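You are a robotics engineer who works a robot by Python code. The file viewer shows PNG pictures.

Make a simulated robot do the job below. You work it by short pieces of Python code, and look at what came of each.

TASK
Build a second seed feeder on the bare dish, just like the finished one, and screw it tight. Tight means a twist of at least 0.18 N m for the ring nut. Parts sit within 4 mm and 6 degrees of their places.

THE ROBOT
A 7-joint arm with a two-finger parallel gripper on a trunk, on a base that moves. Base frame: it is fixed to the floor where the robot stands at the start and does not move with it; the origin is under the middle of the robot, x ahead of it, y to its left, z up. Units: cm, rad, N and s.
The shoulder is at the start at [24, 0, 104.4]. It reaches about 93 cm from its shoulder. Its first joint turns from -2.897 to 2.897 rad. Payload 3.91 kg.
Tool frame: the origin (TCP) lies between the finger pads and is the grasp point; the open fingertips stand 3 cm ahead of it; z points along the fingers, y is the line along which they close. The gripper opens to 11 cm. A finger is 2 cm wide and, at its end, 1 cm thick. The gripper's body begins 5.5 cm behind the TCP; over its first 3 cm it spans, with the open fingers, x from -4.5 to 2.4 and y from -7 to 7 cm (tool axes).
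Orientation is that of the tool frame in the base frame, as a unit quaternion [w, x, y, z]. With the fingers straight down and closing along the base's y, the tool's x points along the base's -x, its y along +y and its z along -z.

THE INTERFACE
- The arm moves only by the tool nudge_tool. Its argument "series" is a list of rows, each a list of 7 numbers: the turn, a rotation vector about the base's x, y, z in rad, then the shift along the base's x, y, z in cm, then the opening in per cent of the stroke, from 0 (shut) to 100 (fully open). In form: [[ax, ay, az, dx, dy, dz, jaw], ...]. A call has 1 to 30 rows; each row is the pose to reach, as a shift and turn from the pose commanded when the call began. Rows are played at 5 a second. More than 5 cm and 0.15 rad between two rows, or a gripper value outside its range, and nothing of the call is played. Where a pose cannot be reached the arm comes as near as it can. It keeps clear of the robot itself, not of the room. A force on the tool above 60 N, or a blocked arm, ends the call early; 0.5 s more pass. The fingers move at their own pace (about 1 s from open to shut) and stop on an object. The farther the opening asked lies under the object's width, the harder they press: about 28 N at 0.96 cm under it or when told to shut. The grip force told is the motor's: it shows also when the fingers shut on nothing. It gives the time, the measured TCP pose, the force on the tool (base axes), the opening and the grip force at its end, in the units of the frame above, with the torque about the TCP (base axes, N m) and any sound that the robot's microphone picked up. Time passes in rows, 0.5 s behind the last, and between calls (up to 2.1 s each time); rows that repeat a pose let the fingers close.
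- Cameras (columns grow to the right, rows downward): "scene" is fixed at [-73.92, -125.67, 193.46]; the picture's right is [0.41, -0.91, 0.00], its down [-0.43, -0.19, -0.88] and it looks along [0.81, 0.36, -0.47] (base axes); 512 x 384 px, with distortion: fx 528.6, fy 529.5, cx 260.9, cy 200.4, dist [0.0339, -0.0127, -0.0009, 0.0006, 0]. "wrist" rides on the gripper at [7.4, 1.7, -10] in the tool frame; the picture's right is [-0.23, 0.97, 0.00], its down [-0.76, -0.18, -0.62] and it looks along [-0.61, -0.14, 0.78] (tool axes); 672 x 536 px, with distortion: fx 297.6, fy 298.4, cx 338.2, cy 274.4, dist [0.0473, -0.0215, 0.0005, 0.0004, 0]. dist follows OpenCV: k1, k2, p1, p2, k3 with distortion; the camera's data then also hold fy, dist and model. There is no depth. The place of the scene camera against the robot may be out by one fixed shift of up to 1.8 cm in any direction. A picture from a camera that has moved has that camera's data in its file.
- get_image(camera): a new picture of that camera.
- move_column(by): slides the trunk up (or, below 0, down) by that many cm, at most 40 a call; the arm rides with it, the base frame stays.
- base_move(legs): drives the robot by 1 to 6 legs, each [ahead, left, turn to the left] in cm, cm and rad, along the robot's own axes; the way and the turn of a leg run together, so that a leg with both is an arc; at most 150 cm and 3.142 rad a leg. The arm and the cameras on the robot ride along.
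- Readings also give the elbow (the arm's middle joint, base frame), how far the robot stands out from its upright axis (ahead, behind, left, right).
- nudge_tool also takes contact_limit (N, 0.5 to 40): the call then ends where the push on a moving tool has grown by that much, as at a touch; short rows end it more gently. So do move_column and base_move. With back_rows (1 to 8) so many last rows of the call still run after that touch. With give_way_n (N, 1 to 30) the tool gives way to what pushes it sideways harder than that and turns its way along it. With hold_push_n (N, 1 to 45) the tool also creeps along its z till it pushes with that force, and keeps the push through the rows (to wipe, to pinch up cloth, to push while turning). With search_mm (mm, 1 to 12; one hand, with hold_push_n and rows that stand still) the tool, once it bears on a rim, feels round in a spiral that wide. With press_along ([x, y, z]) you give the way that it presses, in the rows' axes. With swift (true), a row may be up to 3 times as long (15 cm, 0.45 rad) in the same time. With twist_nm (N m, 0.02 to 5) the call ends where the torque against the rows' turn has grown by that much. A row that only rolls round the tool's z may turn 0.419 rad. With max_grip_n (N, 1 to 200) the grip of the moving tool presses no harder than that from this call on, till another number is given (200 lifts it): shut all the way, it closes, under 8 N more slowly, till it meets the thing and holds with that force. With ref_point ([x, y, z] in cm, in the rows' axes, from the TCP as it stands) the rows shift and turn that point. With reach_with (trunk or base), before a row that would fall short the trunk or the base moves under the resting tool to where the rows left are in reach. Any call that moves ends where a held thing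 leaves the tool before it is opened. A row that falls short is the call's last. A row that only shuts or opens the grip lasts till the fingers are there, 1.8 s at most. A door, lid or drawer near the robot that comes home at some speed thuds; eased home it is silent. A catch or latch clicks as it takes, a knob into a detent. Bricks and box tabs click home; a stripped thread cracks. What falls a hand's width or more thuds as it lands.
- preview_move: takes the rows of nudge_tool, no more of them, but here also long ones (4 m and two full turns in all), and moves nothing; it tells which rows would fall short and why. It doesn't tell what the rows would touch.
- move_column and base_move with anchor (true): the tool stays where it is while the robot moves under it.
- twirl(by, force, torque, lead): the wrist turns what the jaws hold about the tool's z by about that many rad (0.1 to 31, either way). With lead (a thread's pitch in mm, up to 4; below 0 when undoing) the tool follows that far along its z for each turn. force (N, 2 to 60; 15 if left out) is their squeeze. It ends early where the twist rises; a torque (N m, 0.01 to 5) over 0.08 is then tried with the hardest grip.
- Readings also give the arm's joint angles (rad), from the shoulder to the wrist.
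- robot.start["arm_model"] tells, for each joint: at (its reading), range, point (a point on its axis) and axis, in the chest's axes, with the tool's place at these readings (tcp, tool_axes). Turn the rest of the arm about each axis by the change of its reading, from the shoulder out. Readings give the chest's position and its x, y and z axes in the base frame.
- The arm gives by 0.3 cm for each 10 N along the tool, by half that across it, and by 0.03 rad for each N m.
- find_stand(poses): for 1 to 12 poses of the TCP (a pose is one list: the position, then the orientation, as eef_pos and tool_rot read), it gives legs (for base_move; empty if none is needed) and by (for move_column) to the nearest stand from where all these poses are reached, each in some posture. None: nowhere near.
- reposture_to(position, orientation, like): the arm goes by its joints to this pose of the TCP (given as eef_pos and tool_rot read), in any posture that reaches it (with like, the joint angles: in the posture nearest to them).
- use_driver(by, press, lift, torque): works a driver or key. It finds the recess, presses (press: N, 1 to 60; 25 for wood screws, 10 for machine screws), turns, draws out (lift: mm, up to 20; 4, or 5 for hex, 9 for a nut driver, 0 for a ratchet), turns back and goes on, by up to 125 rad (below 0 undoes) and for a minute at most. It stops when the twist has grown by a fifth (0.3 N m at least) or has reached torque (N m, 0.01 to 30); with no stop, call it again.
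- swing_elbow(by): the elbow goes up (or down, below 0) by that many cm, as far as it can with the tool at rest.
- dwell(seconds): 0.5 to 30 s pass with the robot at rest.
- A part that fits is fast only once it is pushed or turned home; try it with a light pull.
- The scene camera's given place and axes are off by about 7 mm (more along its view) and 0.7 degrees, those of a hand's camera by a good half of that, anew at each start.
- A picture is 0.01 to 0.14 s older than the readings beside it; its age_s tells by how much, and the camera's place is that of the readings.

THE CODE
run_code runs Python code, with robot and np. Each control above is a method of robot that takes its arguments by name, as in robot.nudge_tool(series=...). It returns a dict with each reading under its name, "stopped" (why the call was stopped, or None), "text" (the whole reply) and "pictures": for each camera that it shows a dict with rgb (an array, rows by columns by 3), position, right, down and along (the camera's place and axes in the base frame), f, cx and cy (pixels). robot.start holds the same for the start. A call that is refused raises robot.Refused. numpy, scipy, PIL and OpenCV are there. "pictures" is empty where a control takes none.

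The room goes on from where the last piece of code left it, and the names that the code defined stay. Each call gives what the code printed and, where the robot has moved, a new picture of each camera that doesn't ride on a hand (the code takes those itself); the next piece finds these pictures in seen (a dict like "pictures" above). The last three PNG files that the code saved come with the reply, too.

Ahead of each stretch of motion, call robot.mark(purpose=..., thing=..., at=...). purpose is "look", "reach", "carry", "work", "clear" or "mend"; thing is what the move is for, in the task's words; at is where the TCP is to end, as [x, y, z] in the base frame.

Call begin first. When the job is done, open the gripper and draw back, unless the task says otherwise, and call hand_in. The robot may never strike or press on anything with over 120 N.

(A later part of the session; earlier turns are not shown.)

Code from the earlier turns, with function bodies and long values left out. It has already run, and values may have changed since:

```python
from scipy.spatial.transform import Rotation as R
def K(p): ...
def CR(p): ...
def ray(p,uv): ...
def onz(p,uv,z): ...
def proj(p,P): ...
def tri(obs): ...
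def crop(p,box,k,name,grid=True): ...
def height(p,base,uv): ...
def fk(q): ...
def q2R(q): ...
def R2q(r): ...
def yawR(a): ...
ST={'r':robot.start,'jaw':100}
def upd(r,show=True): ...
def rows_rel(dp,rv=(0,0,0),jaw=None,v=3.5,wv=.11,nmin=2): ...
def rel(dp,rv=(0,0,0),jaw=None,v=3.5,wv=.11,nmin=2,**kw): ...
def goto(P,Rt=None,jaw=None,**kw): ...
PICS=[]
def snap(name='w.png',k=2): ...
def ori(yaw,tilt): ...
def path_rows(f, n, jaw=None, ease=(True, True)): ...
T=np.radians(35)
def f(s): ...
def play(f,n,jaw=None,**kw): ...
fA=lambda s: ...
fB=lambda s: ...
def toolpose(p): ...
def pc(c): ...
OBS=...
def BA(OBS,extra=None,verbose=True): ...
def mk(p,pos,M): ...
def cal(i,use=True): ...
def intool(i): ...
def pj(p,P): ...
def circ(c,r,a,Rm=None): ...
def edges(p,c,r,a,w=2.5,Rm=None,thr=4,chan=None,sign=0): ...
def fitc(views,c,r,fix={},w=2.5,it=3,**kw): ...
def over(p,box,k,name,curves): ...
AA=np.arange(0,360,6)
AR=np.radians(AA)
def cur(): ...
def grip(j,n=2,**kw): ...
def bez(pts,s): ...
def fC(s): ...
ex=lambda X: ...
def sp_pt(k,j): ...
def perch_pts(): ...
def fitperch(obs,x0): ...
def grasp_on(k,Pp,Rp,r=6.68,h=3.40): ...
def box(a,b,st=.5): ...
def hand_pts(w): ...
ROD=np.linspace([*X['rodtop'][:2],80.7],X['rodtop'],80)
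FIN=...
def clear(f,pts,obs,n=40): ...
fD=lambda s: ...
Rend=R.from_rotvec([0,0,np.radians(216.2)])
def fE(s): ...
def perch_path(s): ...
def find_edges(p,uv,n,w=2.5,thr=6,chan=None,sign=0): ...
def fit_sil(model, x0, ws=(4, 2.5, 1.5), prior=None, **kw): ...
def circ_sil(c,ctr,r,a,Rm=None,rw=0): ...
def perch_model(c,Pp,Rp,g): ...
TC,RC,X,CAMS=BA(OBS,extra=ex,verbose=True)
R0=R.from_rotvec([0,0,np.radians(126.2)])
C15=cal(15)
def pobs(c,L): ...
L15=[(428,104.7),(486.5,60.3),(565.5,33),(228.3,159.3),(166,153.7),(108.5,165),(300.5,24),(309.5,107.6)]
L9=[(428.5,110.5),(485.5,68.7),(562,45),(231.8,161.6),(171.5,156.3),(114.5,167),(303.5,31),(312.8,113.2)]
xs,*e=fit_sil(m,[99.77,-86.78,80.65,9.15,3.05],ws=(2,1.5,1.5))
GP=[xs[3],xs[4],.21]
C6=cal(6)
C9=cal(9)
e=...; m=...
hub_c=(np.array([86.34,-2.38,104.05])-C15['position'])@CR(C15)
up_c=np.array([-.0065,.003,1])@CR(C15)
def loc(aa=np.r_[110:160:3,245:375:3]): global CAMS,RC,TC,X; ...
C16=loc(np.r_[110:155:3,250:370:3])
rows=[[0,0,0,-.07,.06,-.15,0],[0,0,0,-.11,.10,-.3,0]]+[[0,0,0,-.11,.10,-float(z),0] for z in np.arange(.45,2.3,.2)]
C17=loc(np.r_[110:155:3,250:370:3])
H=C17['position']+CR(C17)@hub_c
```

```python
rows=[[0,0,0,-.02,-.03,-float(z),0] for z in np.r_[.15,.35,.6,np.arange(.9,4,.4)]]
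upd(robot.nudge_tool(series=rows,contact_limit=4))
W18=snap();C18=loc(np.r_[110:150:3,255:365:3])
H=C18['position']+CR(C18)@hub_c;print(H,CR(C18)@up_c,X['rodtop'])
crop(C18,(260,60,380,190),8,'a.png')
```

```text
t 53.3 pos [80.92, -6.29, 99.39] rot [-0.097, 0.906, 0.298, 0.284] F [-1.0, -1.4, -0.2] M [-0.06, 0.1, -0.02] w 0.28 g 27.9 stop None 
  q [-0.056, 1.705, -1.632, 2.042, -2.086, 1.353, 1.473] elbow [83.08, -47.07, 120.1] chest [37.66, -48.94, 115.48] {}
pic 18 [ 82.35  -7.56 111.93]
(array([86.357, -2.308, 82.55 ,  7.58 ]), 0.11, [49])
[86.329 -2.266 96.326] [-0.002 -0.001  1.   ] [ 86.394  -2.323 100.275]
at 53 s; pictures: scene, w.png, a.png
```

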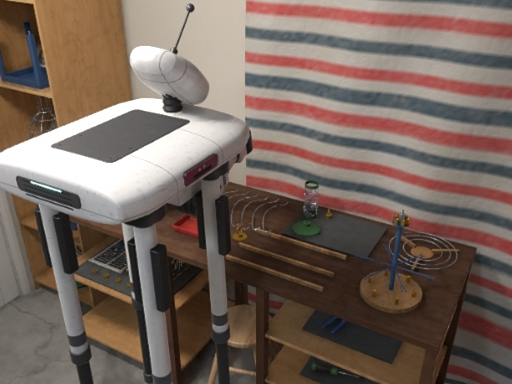

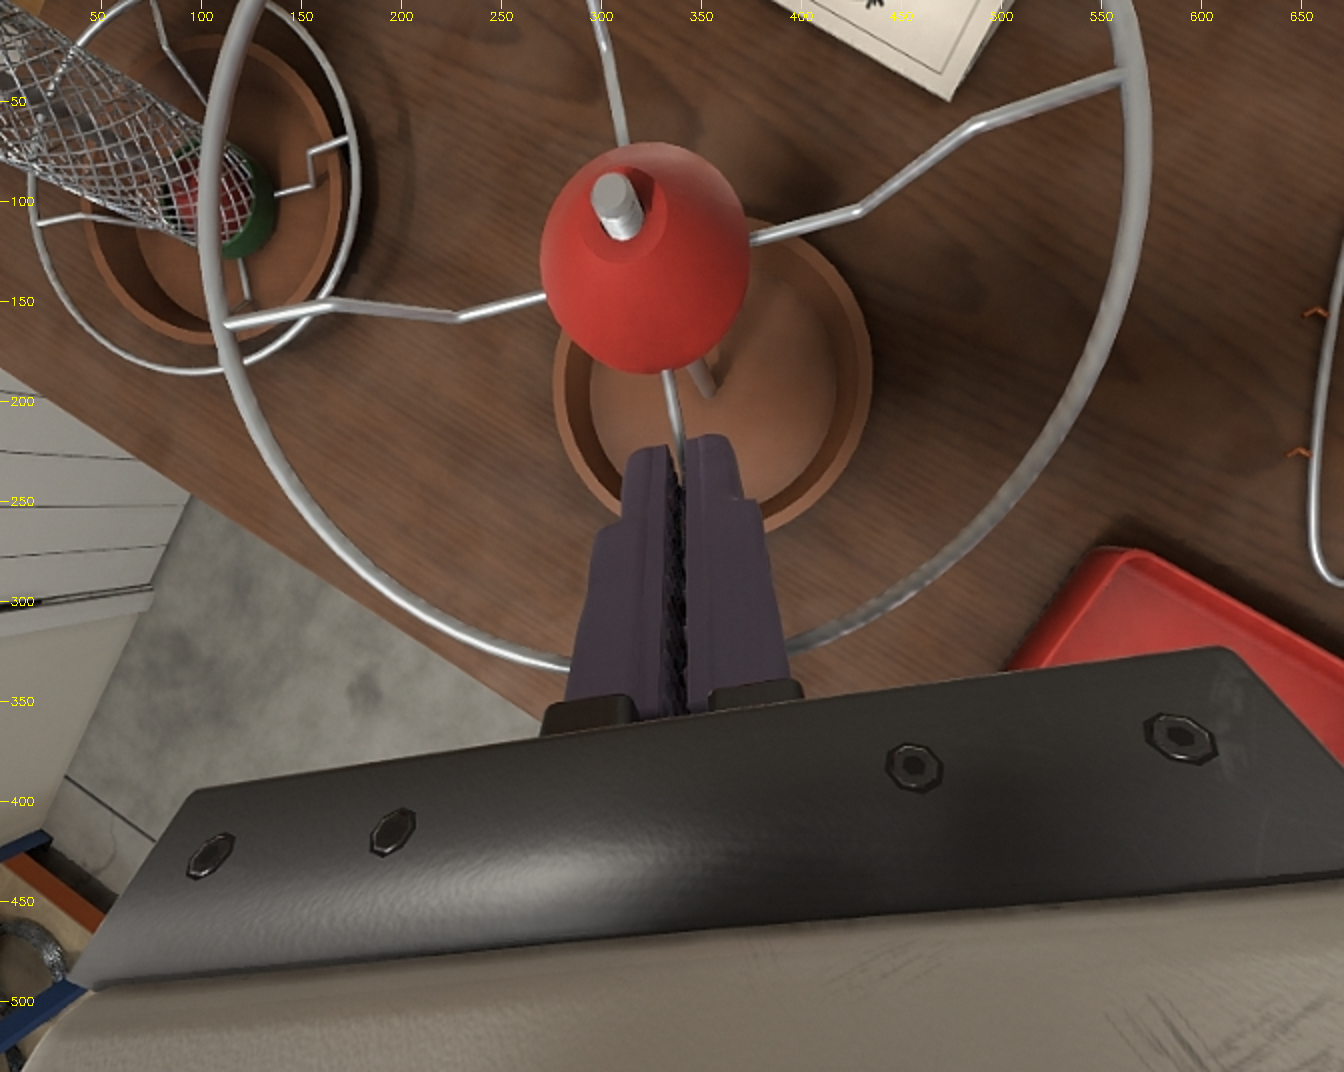

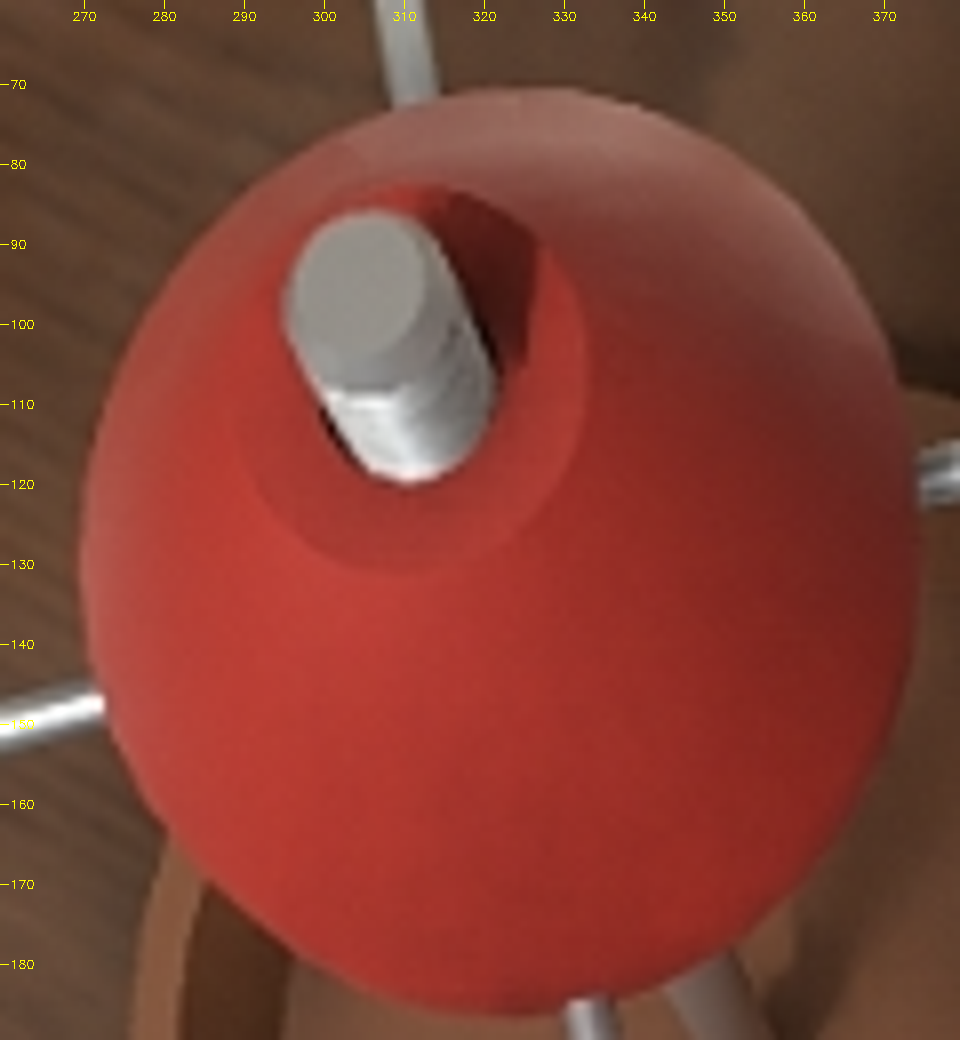

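```python
zs=np.r_[.3,np.arange(.9,14.7,.6),14.8,15.05,15.25,15.45,15.6]
rows=[[0,0,0,0,-.05,-float(z),0] for z in zs];print(len(rows))
upd(robot.nudge_tool(series=rows,contact_limit=5))
W19=snap();C19=cal(19)
H=C19['position']+CR(C19)@hub_c;print(H,CR(C19)@up_c,X['rodtop'])
```

```text
29
t 60.7 pos [81.04, -6.44, 84.12] rot [-0.098, 0.906, 0.299, 0.283] F [1.3, 0.0, -0.1] M [-0.06, 0.07, 0.02] w 0.28 g 27.4 stop stopped in row 29: the force on the tool changed by as much as was asked; the commanded pose now lies on the row's line, as far along as the tool got 
  q [-0.094, 1.501, -1.899, 1.967, -2.405, 1.229, 1.578] elbow [83.12, -45.99, 111.3] chest [37.58, -48.93, 115.0] {}
pic 19 [82.35 -7.79 96.56]
[86.361 -2.403 81.025] [-0.001 -0.003  1.   ] [ 86.394  -2.323 100.275]
at 61 s; pictures: scene, w.png
```

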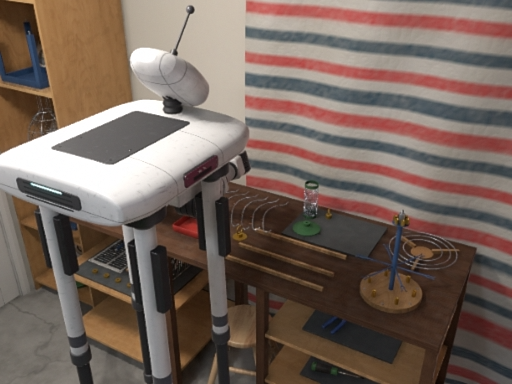

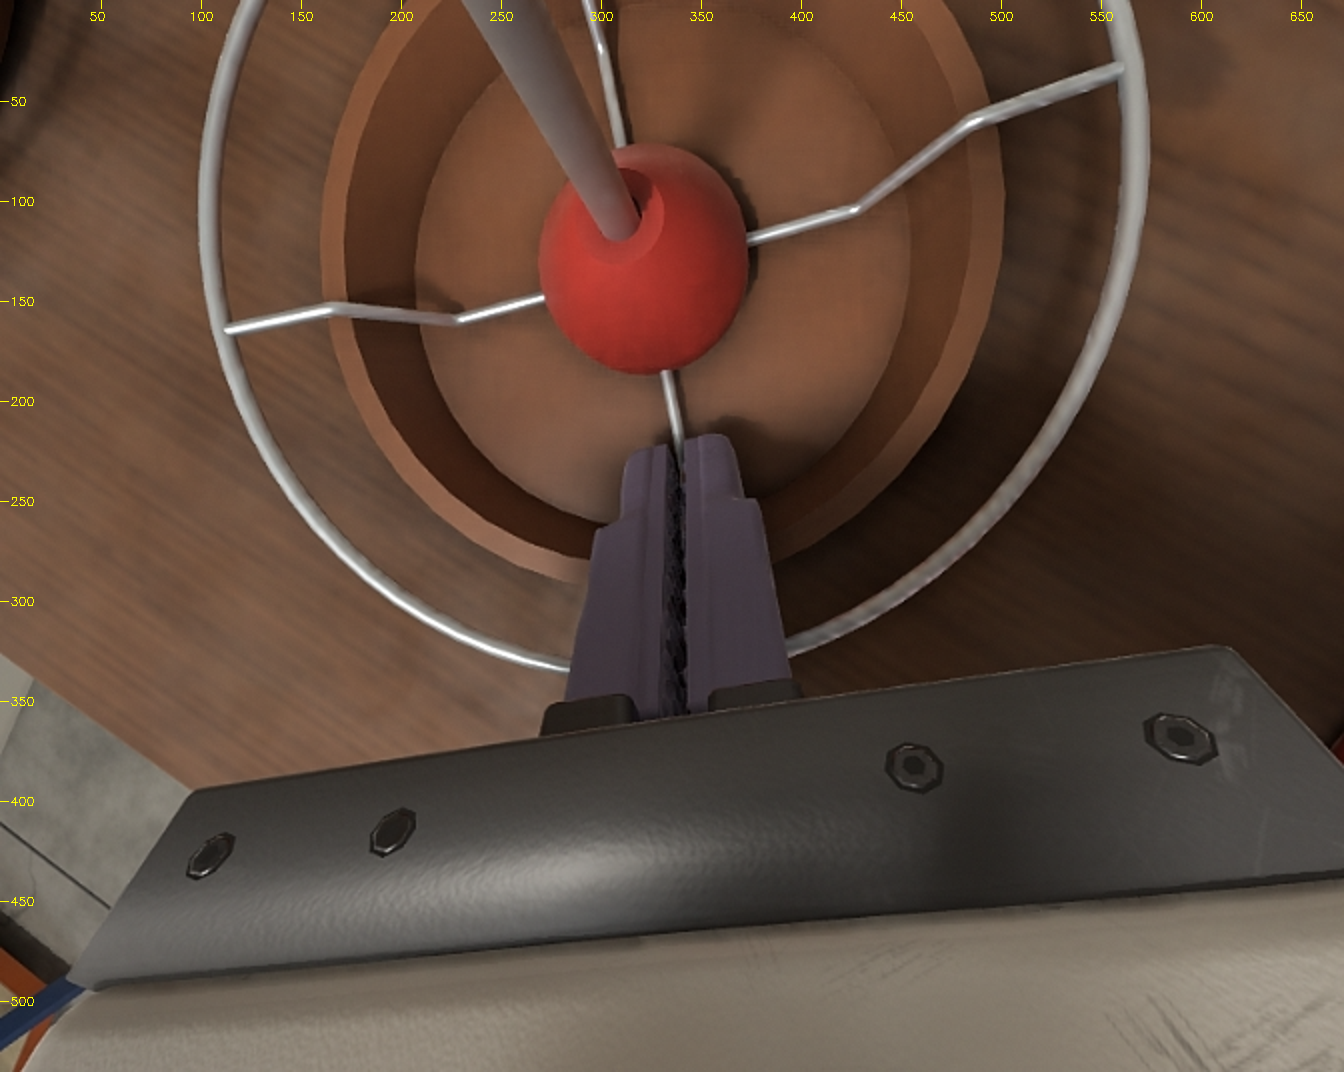

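```python
robot.mark(purpose='clear',thing='perch ring with the seed cone',at=[78.3,-8.4,92])
rows=[[0,0,0,0,0,0,8],[0,0,0,0,0,.05,12],[0,0,0,0,0,.2,13]]
for k in (.08,.2,.4,.65,.88,1): rows.append([0,0,0,-2.7*k*k,-2.0*k*k,8*k,13+7*k])
ST['jaw']=20;upd(robot.nudge_tool(series=rows))
W20=snap();C20=cal(20)
m=lambda x:perch_model(C20,x[:3],R.from_rotvec([x[3],x[4],0])*Rend,GP)[:2]
print('perch',fit_sil(m,[86.39,-2.32,80.7,0,0],ws=(3,2,1.5,1.5)))
C1,C2,C3,C4,C5,C6,C8=[cal(i) for i in(1,2,3,4,5,6,8)]
print(tri([(C1,(57.8,402.3)),(C2,(73.7,388)),(C3,(241,290))]))
tt=fitc([(C1,np.r_[-140:30:5]),(C2,np.r_[-140:30:5]),(C3,np.r_[-30:40:5])],[108.5,-66.5,95.3],2.8,w=4,chan=[-1,1,0],sign=-1);print(tt)
tb=fitc([(C1,np.r_[50:200:5]),(C2,np.r_[50:200:5]),(C3,np.r_[60:200:5]),(C4,np.r_[130:250:5]),(C5,np.r_[150:280:5]),(C6,np.r_[240:300:5]),(C8,np.r_[190:280:5])],[*tt[0][:2],80.65],2.8,fix={2:80.65},w=4,chan=[-1,1,0],sign=-1,thr=2);print(tb)
over(C5,(0,240,230,400),5,'a.png',[circ([*tb[0][:2],z],tb[0][3],AR) for z in(80.65,81.65,94.3,95.3)])
over(C3,(210,210,290,310),10,'b.png',[circ([*tb[0][:2],z],tb[0][3],AR) for z in(80.65,81.65,94.3,95.3)])
```

```text
t 63.6 pos [78.5, -8.49, 92.16] rot [-0.098, 0.907, 0.297, 0.282] F [-0.4, -0.2, 0.2] M [-0.01, -0.02, -0.02] w 2.18 g 0.0 stop None 
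  q [-0.038, 1.62, -1.765, 2.138, -2.255, 1.34, 1.592] elbow [83.64, -47.87, 115.95] chest [37.61, -48.92, 114.93] {}
pic 20 [ 79.82  -9.87 104.55]
perch (array([86.361, -2.343, 80.705,  0.026, -0.008]), 0.42, [53, 41])
(array([108.028, -66.311,  96.214]), [0.06, 0.18, 0.24])
(array([108.185, -67.235,  95.915,   2.722]), 0.09, [34, 34, 14])
(array([108.04 , -67.273,  80.65 ,   2.542]), 0.5, [30, 30, 28, 18, 26, 4, 15])
at 64 s; pictures: scene, w.png, a.png, b.png
```

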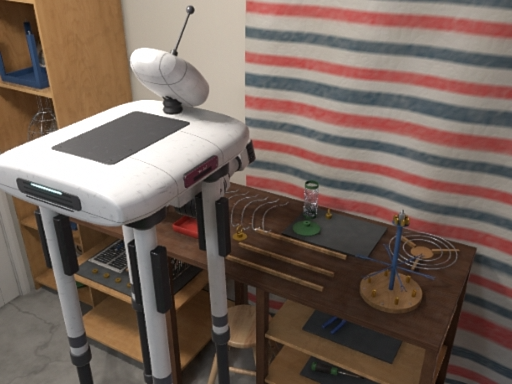

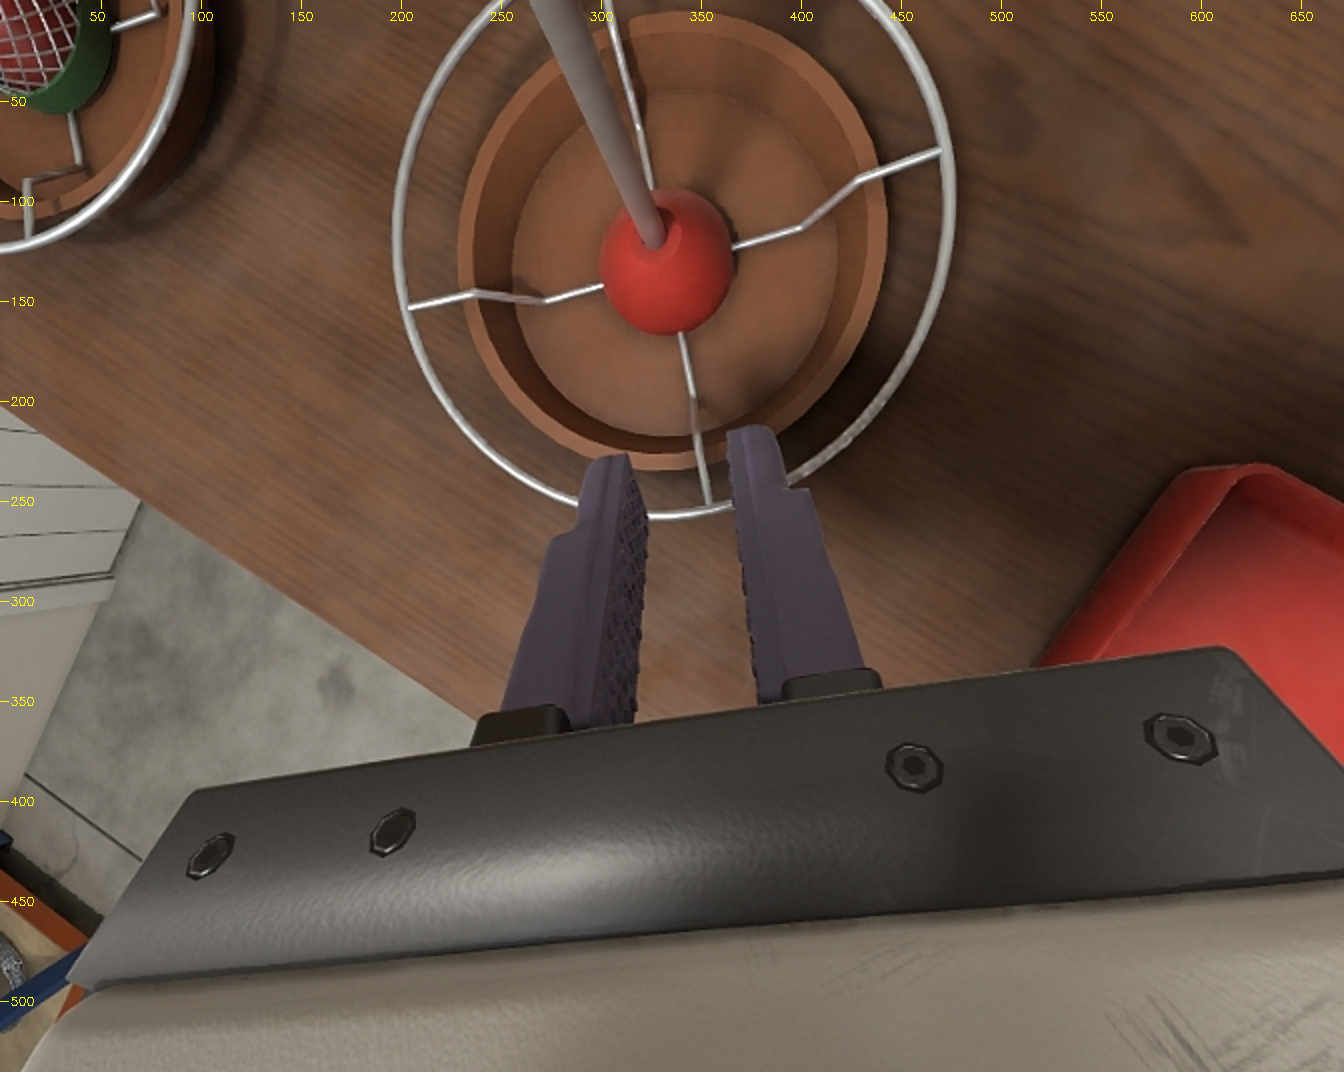

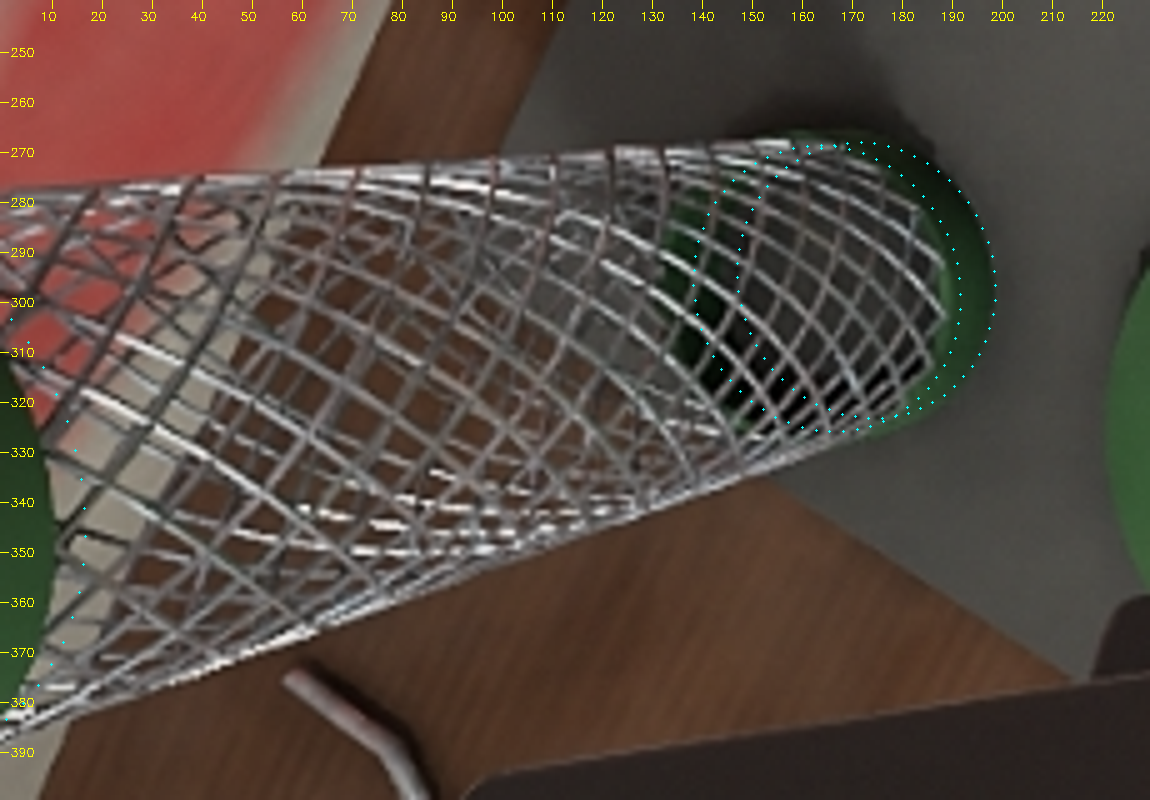

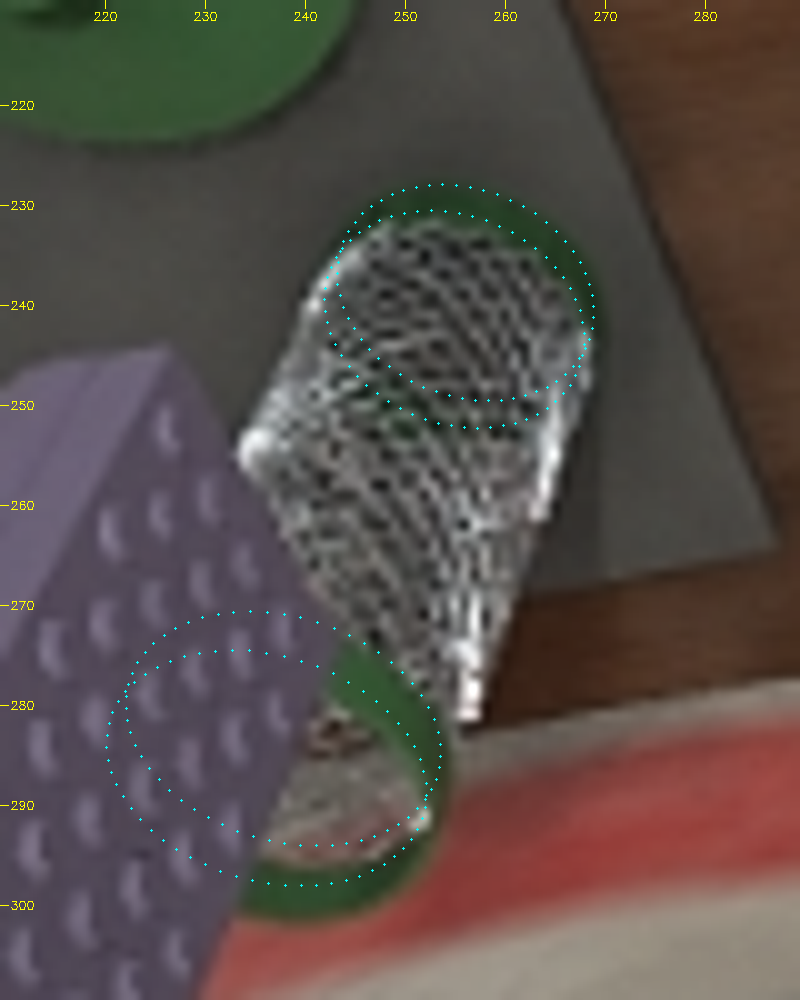

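```python
def vline(obs):
    A=[];b=[]
    for p,uv in obs:
        o,d=ray(p,uv);n=np.array([-d[1],d[0]]);n/=np.linalg.norm(n);A.append(n);b.append(n@o[:2])
    return np.linalg.lstsq(np.array(A),np.array(b),rcond=None)[0]
print('curtain edge',vline([(C3,(452,254)),(C3,(493,335)),(C1,(255,362)),(C2,(275,349))]))
print('table back',onz(C3,(452,250),80.3),onz(C3,(285,279),80.3),onz(C5,(150,150),80.3),onz(C5,(80,330),80.3))
L20=[(400,113.5),(429,90),(472,75),(273,150),(237,146.5),(202,154),(319,64),(327.5,114)]
x,e=fitperch(pobs(C20,L20)[:7],np.r_[86.39,-2.32,80.7,Rend.as_rotvec()]);print(x[:3],R.from_rotvec(x[3:]).apply([0,0,1]),e.round(1))
TUBE=np.array([108.2,-67.27,95.9])
P,Rt=cur();yaw0=np.radians(216.2);yaw1=np.radians(345);Roff=Rt*ori(yaw0,T).inv()
pre=np.array([104.5,-63.5,106])
def fF(s):
    k=np.clip((s-.05)/.95,0,1)
    return bez([P,[76,-16,104],[92,-45,112],pre],s),R.from_rotvec(Roff.as_rotvec()*(1-s))*ori(yaw0+(yaw1-yaw0)*k,T*(1-k))
print(clear(fF,hand_pts(5),{'rod':ROD,'fin':FIN}))
rows=path_rows(fF,24);rows.append([*rows[-1][:3],*(TUBE-[0,0,.5]-P),80])
print(np.linalg.norm(np.diff(np.array(rows)[:-1,:3],axis=0),axis=1).max(),np.linalg.norm(np.diff(np.array(rows)[:-1,3:6],axis=0),axis=1).max())
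print(robot.preview_move(series=np.array(rows).tolist())['text'])
```

```text
curtain edge [125.308 -29.853]
table back [123.358 -29.936  80.3  ] [119.662 -66.301  80.3  ] [115.146 -78.442  80.3  ] [115.718 -59.787  80.3  ]
[86.283 -2.408 80.631] [ 0.014 -0.006  1.   ] [ 0.2 -0.  -0.3  0.8  0.3 -0.7 -2.   0.4  1.3 -0.   0.2 -0.3  0.1 -0.1]
{'rod': (7.81, 0.0), 'fin': (21.87, 0.0), 'zmin': 89.1}
0.132646348688453 3.996625836802158
every row is in reach
at 64 s; pictures: scene
```

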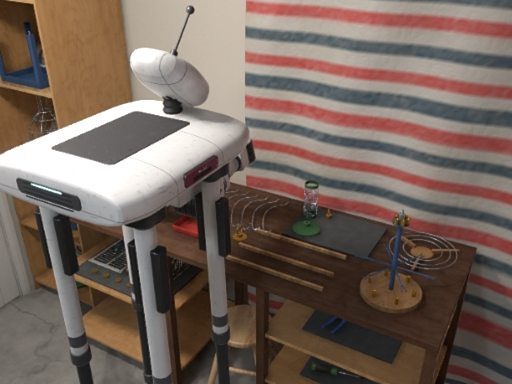

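```python
yaw1=np.radians(300);pre=np.array([107.0,-65.2,103])
def fF(s):
    k=np.clip((s-.05)/.95,0,1)
    return bez([P,[76,-16,104],[97,-48,112],pre],s),R.from_rotvec(Roff.as_rotvec()*(1-s))*ori(yaw0+(yaw1-yaw0)*k,T*(1-k))
TUBEP=np.vstack([circ([*TUBE[:2],z],2.75,AR[::2]) for z in np.arange(81,96.1,.5)])
c=clear(fF,hand_pts(8),{'rod':ROD,'tube':TUBEP});print(c)
pv=robot.preview_move(series=path_rows(fF,24))['text'];print(pv)
if pv.startswith('every') and c['tube'][0]>2:
    robot.mark(purpose='reach',thing='mesh tube',at=[108.2,-67.3,95.4])
    play(fF,24,jaw=72);W21=snap();C21=cal(21)
    tt=fitc([(C21,AA)],TUBE,2.72,fix={2:95.9},w=4,chan=[-1,1,0],sign=-1);print(tt)
    over(C21,(230,90,450,300),5,'a.png',[circ([*TUBE[:2],z],2.72,AR) for z in(80.65,95.9)])
```

```text
{'rod': (7.81, 0.0), 'tube': (4.27, 1.0), 'zmin': 89.1}
every row is in reach
t 69.0 pos [106.87, -65.11, 102.84] rot [0.002, 0.501, 0.865, 0.002] F [-0.5, -0.5, -0.2] M [0.02, -0.01, 0.02] w 8.0 g 0.1 stop None 
  q [0.819, 1.681, -1.491, 1.292, -1.484, 1.672, -1.696] elbow [72.39, -75.55, 119.38] chest [37.61, -48.91, 114.94] {}
pic 21 [104.71 -57.97 112.8 ]
(array([108.231, -67.258,  95.9  ,   2.78 ]), 0.07, [47])
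at 69 s; pictures: scene, w.png, a.png
```

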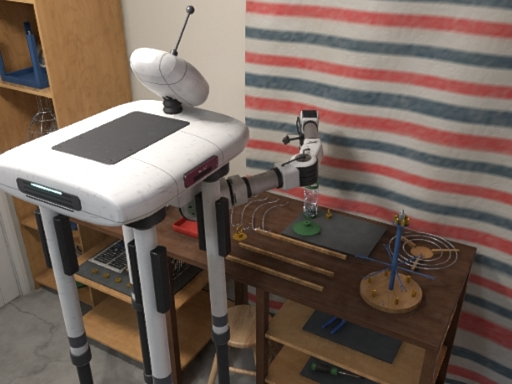

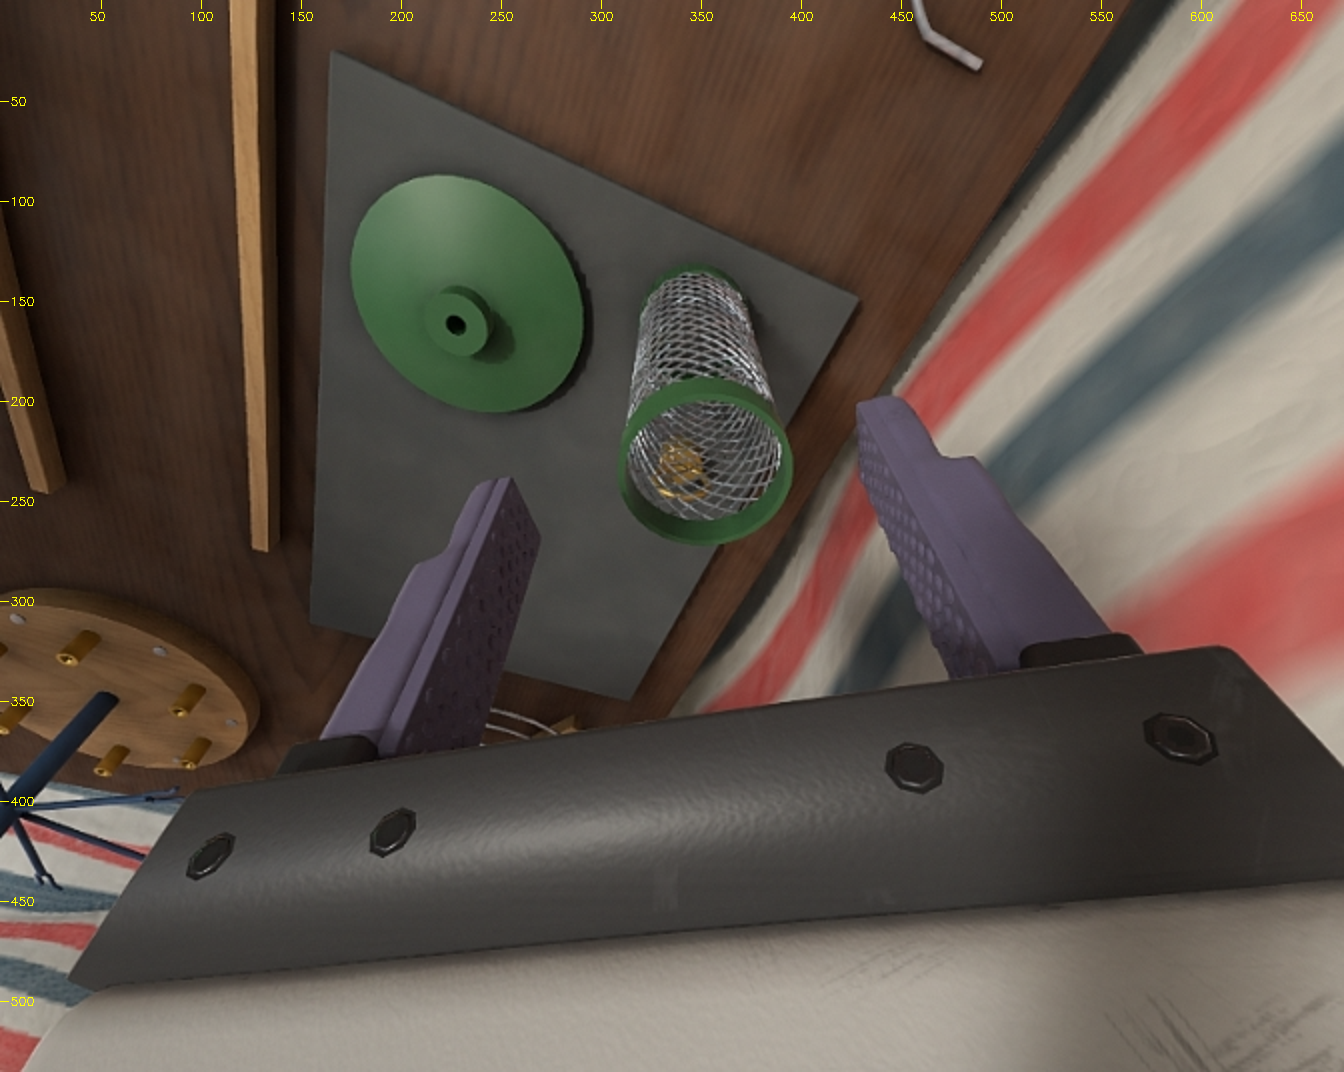

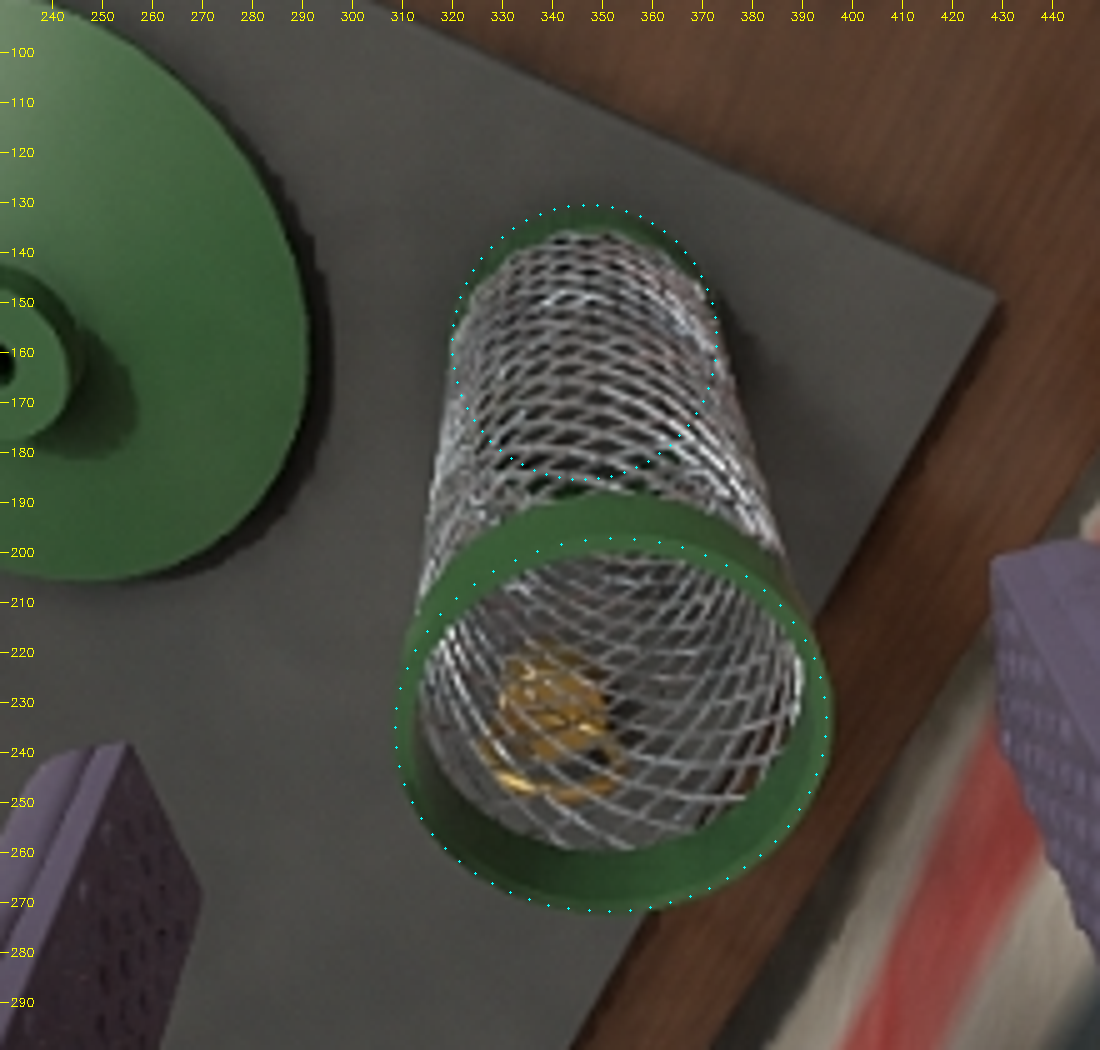

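```python
P,Rt=cur();Gt=np.array([108.24,-67.29,95.3]);rv=(yawR(yaw1)*Rt.inv()).as_rotvec()
fG=lambda s:(bez([P,Gt+[0,0,5],Gt+[0,0,4],Gt],s),R.from_rotvec(rv*s)*Rt)
print(clear(fG,hand_pts(7.6),{'tube':TUBEP}))
play(fG,7,jaw=68)
W22=snap('a.png');C22=cal(22)
tt=fitc([(C22,np.r_[-130:10:4])],TUBE,2.72,fix={2:95.9,3:2.73},w=5,chan=[-1,1,0],sign=-1);print(tt)
P,Rt=cur();off=Rt.inv().apply(tt[0][:3]-P);print(off)
if abs(off[1])<.25 and abs(off[0])<.4:
    grip(0,max_grip_n=22)
    W23=snap('b.png')
    robot.mark(purpose='carry',thing='mesh tube',at=[86.4,-2.3,96.0])
    rel([0,0,6],v=2.2)
    W24=snap('c.png')
```

```text
{'tube': (1.04, 0.59), 'zmin': 92.3}
t 70.9 pos [108.12, -67.12, 95.54] rot [0.0, 0.498, 0.867, -0.002] F [0.1, 0.2, -0.3] M [-0.03, 0.01, -0.01] w 7.42 g 0.1 stop None 
  q [0.801, 1.588, -1.571, 1.22, -1.555, 1.581, -1.768] elbow [72.77, -75.66, 115.65] chest [37.6, -48.92, 114.94] {}
pic 22 [105.93 -59.97 105.46]
(array([108.231, -67.303,  95.9  ,   2.73 ]), 0.2, [35])
[-0.185  0.006 -0.463]
t 72.3 pos [108.13, -67.11, 95.55] rot [0.0, 0.498, 0.867, -0.002] F [0.2, -0.7, -0.2] M [0.0, 0.02, 0.02] w 5.58 g 22.0 stop None 
  q [0.801, 1.588, -1.571, 1.22, -1.555, 1.581, -1.768] elbow [72.77, -75.66, 115.65] chest [37.61, -48.92, 114.94] {}
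pic 23 [105.93 -59.96 105.47]
t 73.5 pos [108.13, -67.21, 101.43] rot [0.0, 0.498, 0.867, -0.002] F [-0.4, 0.1, -1.6] M [0.0, 0.0, 0.01] w 5.58 g 22.0 stop None 
  q [0.796, 1.669, -1.52, 1.199, -1.499, 1.656, -1.777] elbow [72.95, -75.06, 118.29] chest [37.62, -48.92, 114.94] {}
pic 24 [105.94 -60.08 111.31]
at 74 s; pictures: scene, a.png, b.png, c.png
```

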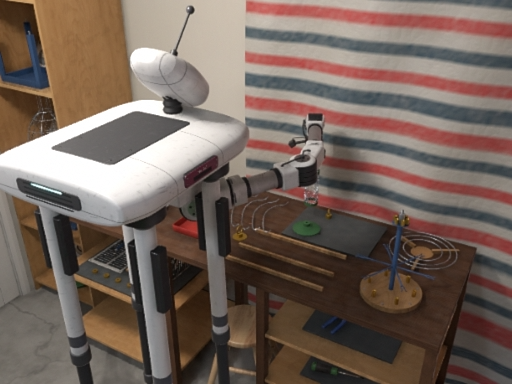

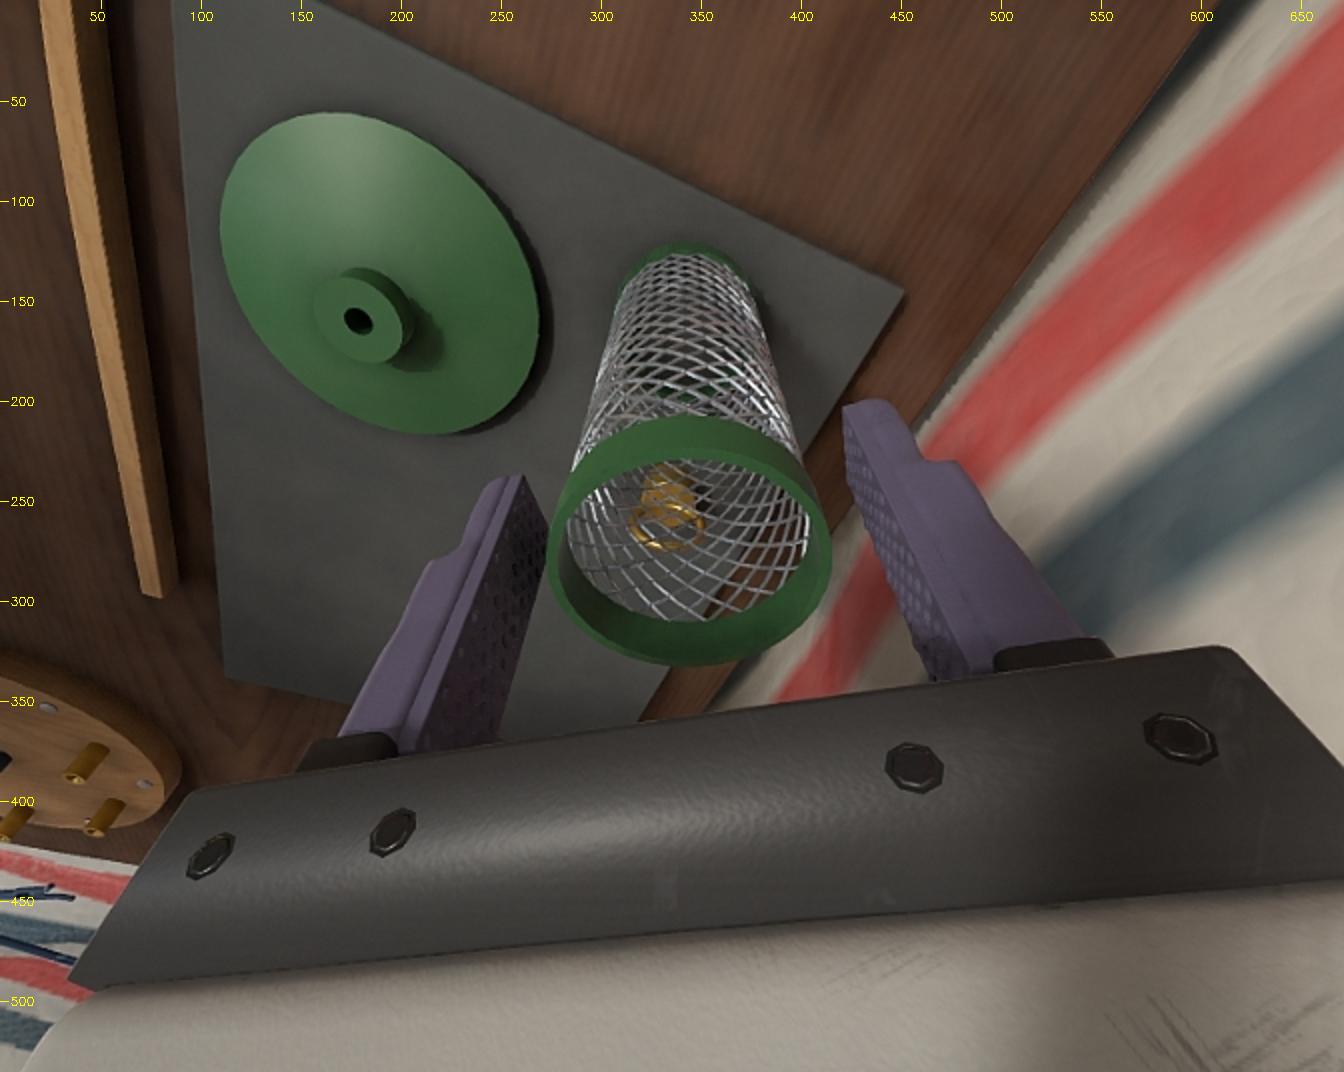

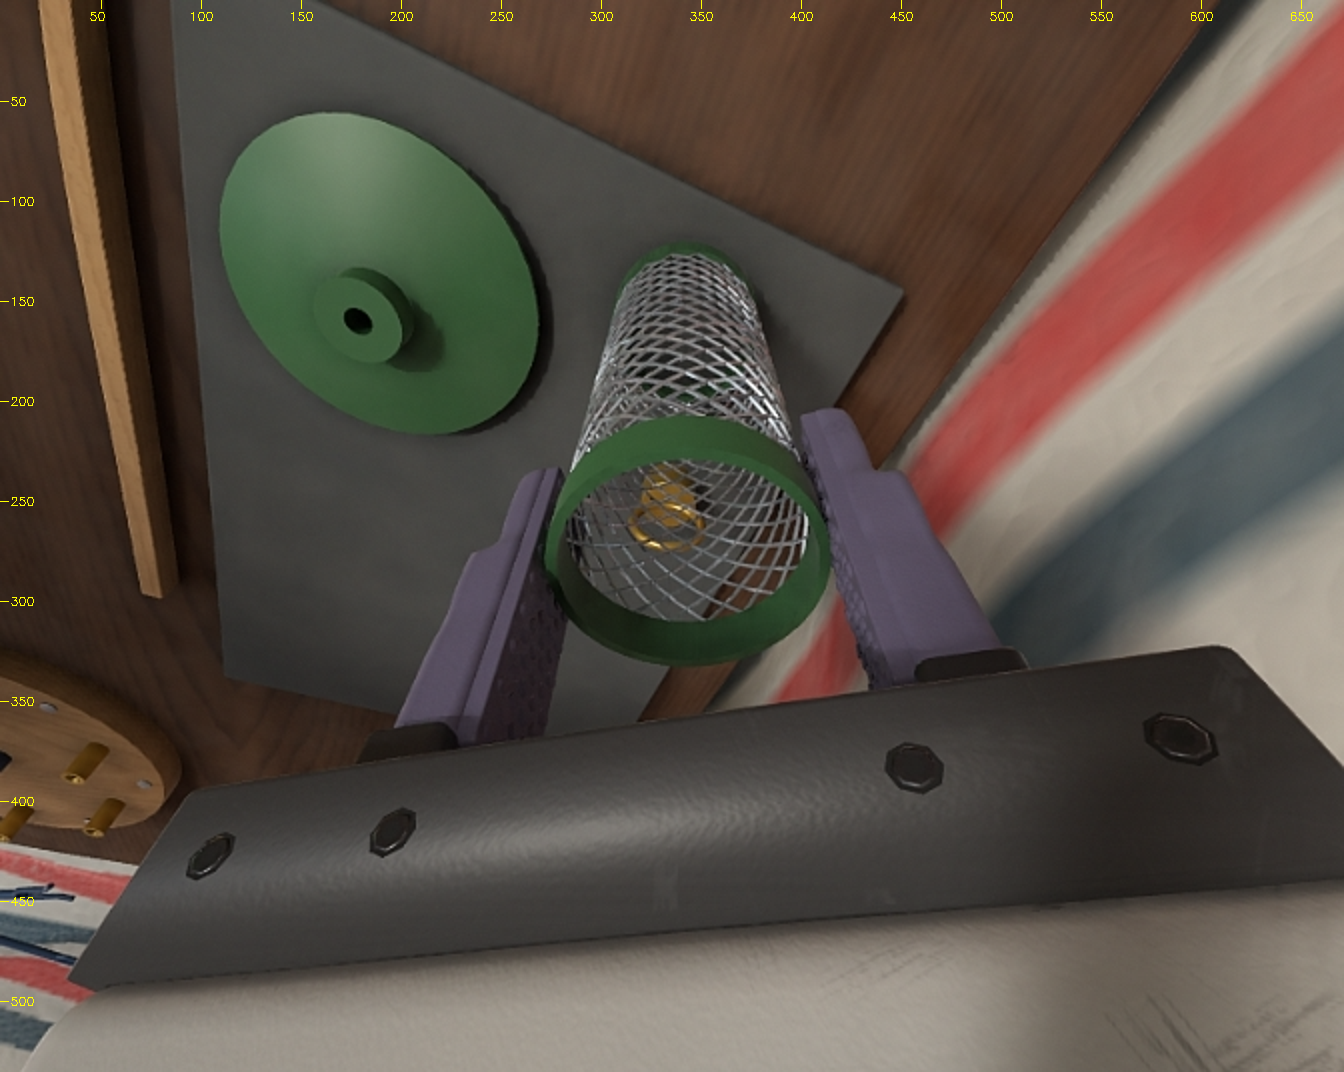

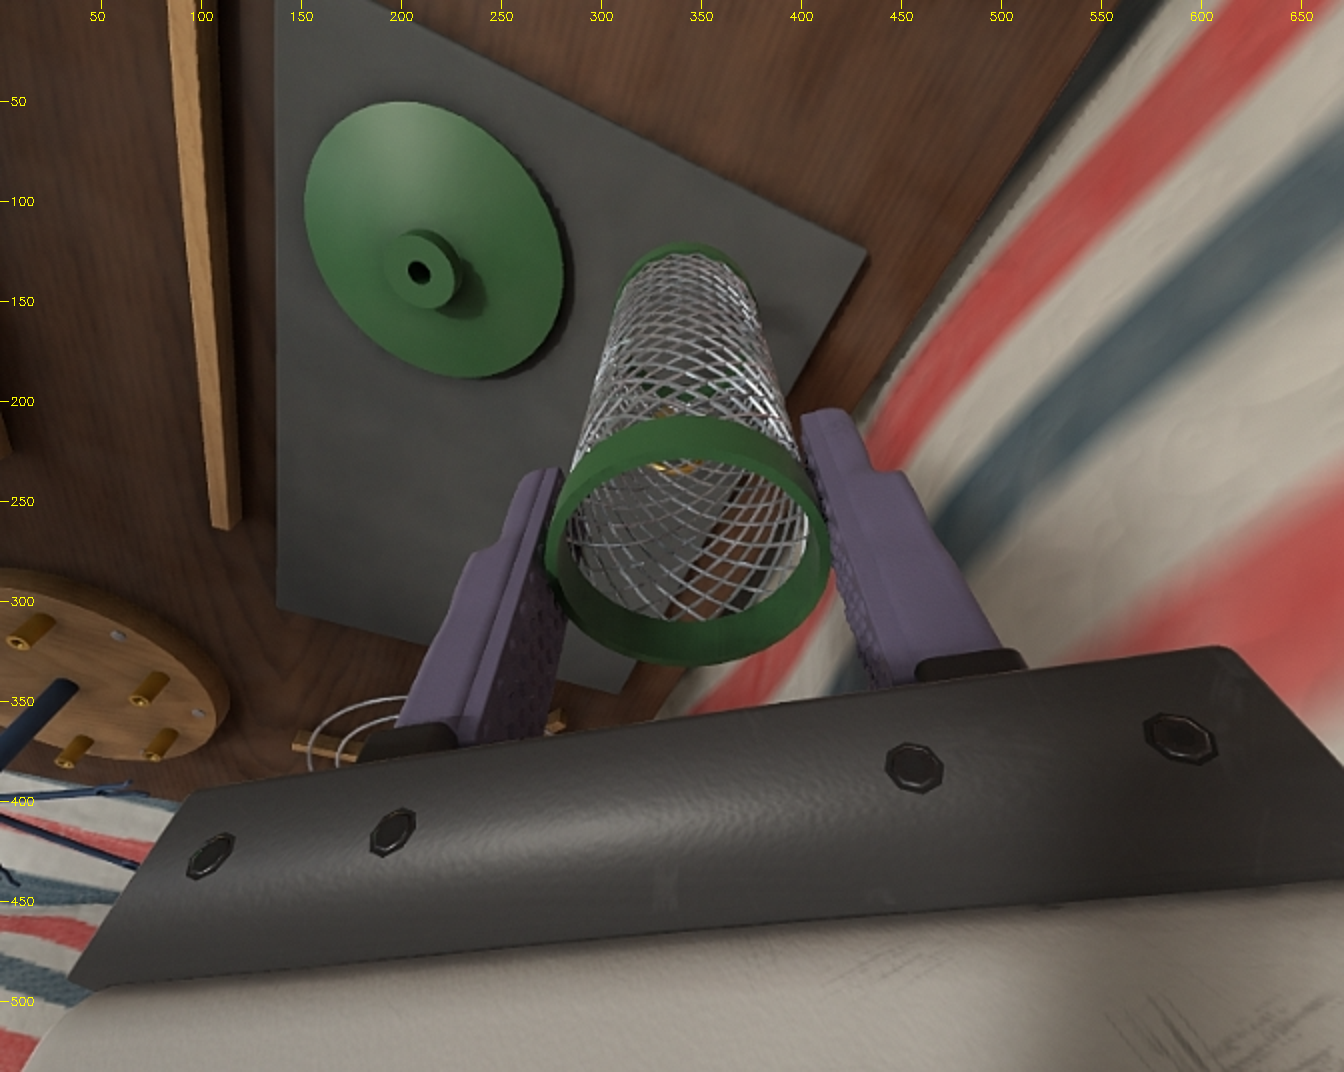

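```python
P23,R23=toolpose(PICS[23]);P22,R22=toolpose(PICS[22]);Pg=(P22+P23)/2;Rg_=R.concatenate([R22,R23]).mean()
bot_t=Rg_.inv().apply(np.array([108.23,-67.3,80.62])-Pg);upt=Rg_.inv().apply([0,0,1]);print(bot_t,upt)
P,Rt=cur();AX=np.array([*X['rodtop'][:2],0])
end=AX+[0,0,102.3]-Rg_.apply(bot_t);rv=(Rg_*Rt.inv()).as_rotvec()
fH=lambda s:(bez([P,[104,-55,108],[93,-12,124],end],s),R.from_rotvec(rv*s)*Rt)
tube_t=Rg_.inv().apply(TUBEP-Pg)
c=clear(fH,tube_t,{'rod':ROD});print(c)
pv=robot.preview_move(series=path_rows(fH,25))['text'];print(pv)
if pv.startswith('every') and c['rod'][0]>2:
    play(fH,25);W25=snap();C25=cal(25);P,Rt=cur();B=P+Rt.apply(bot_t);print(B,Rt.apply(upt))
    over(C25,(230,30,450,260),5,'a.png',[circ(B,2.78,AR),ROD[::4],circ(X['dishc'],7.58,AR)])
```

```text
[-0.171  0.062 14.82 ] [-0.001 -0.004 -1.   ]
{'rod': (3.39, 0.95), 'zmin': 86.9}
every row is in reach
t 78.8 pos [86.45, -2.08, 117.07] rot [0.0, 0.498, 0.867, -0.002] F [-0.9, 1.3, -0.5] M [-0.01, 0.01, -0.02] w 5.58 g 22.0 stop None 
  q [-0.401, 1.95, -1.517, 1.068, -1.257, 1.798, -0.67] elbow [78.46, -36.0, 128.56] chest [37.61, -48.91, 114.97] {}
pic 25 [ 84.14   5.16 127.04]
[ 86.543  -2.277 102.221] [-0.001  0.001  1.   ]
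at 79 s; pictures: scene, w.png, a.png
```

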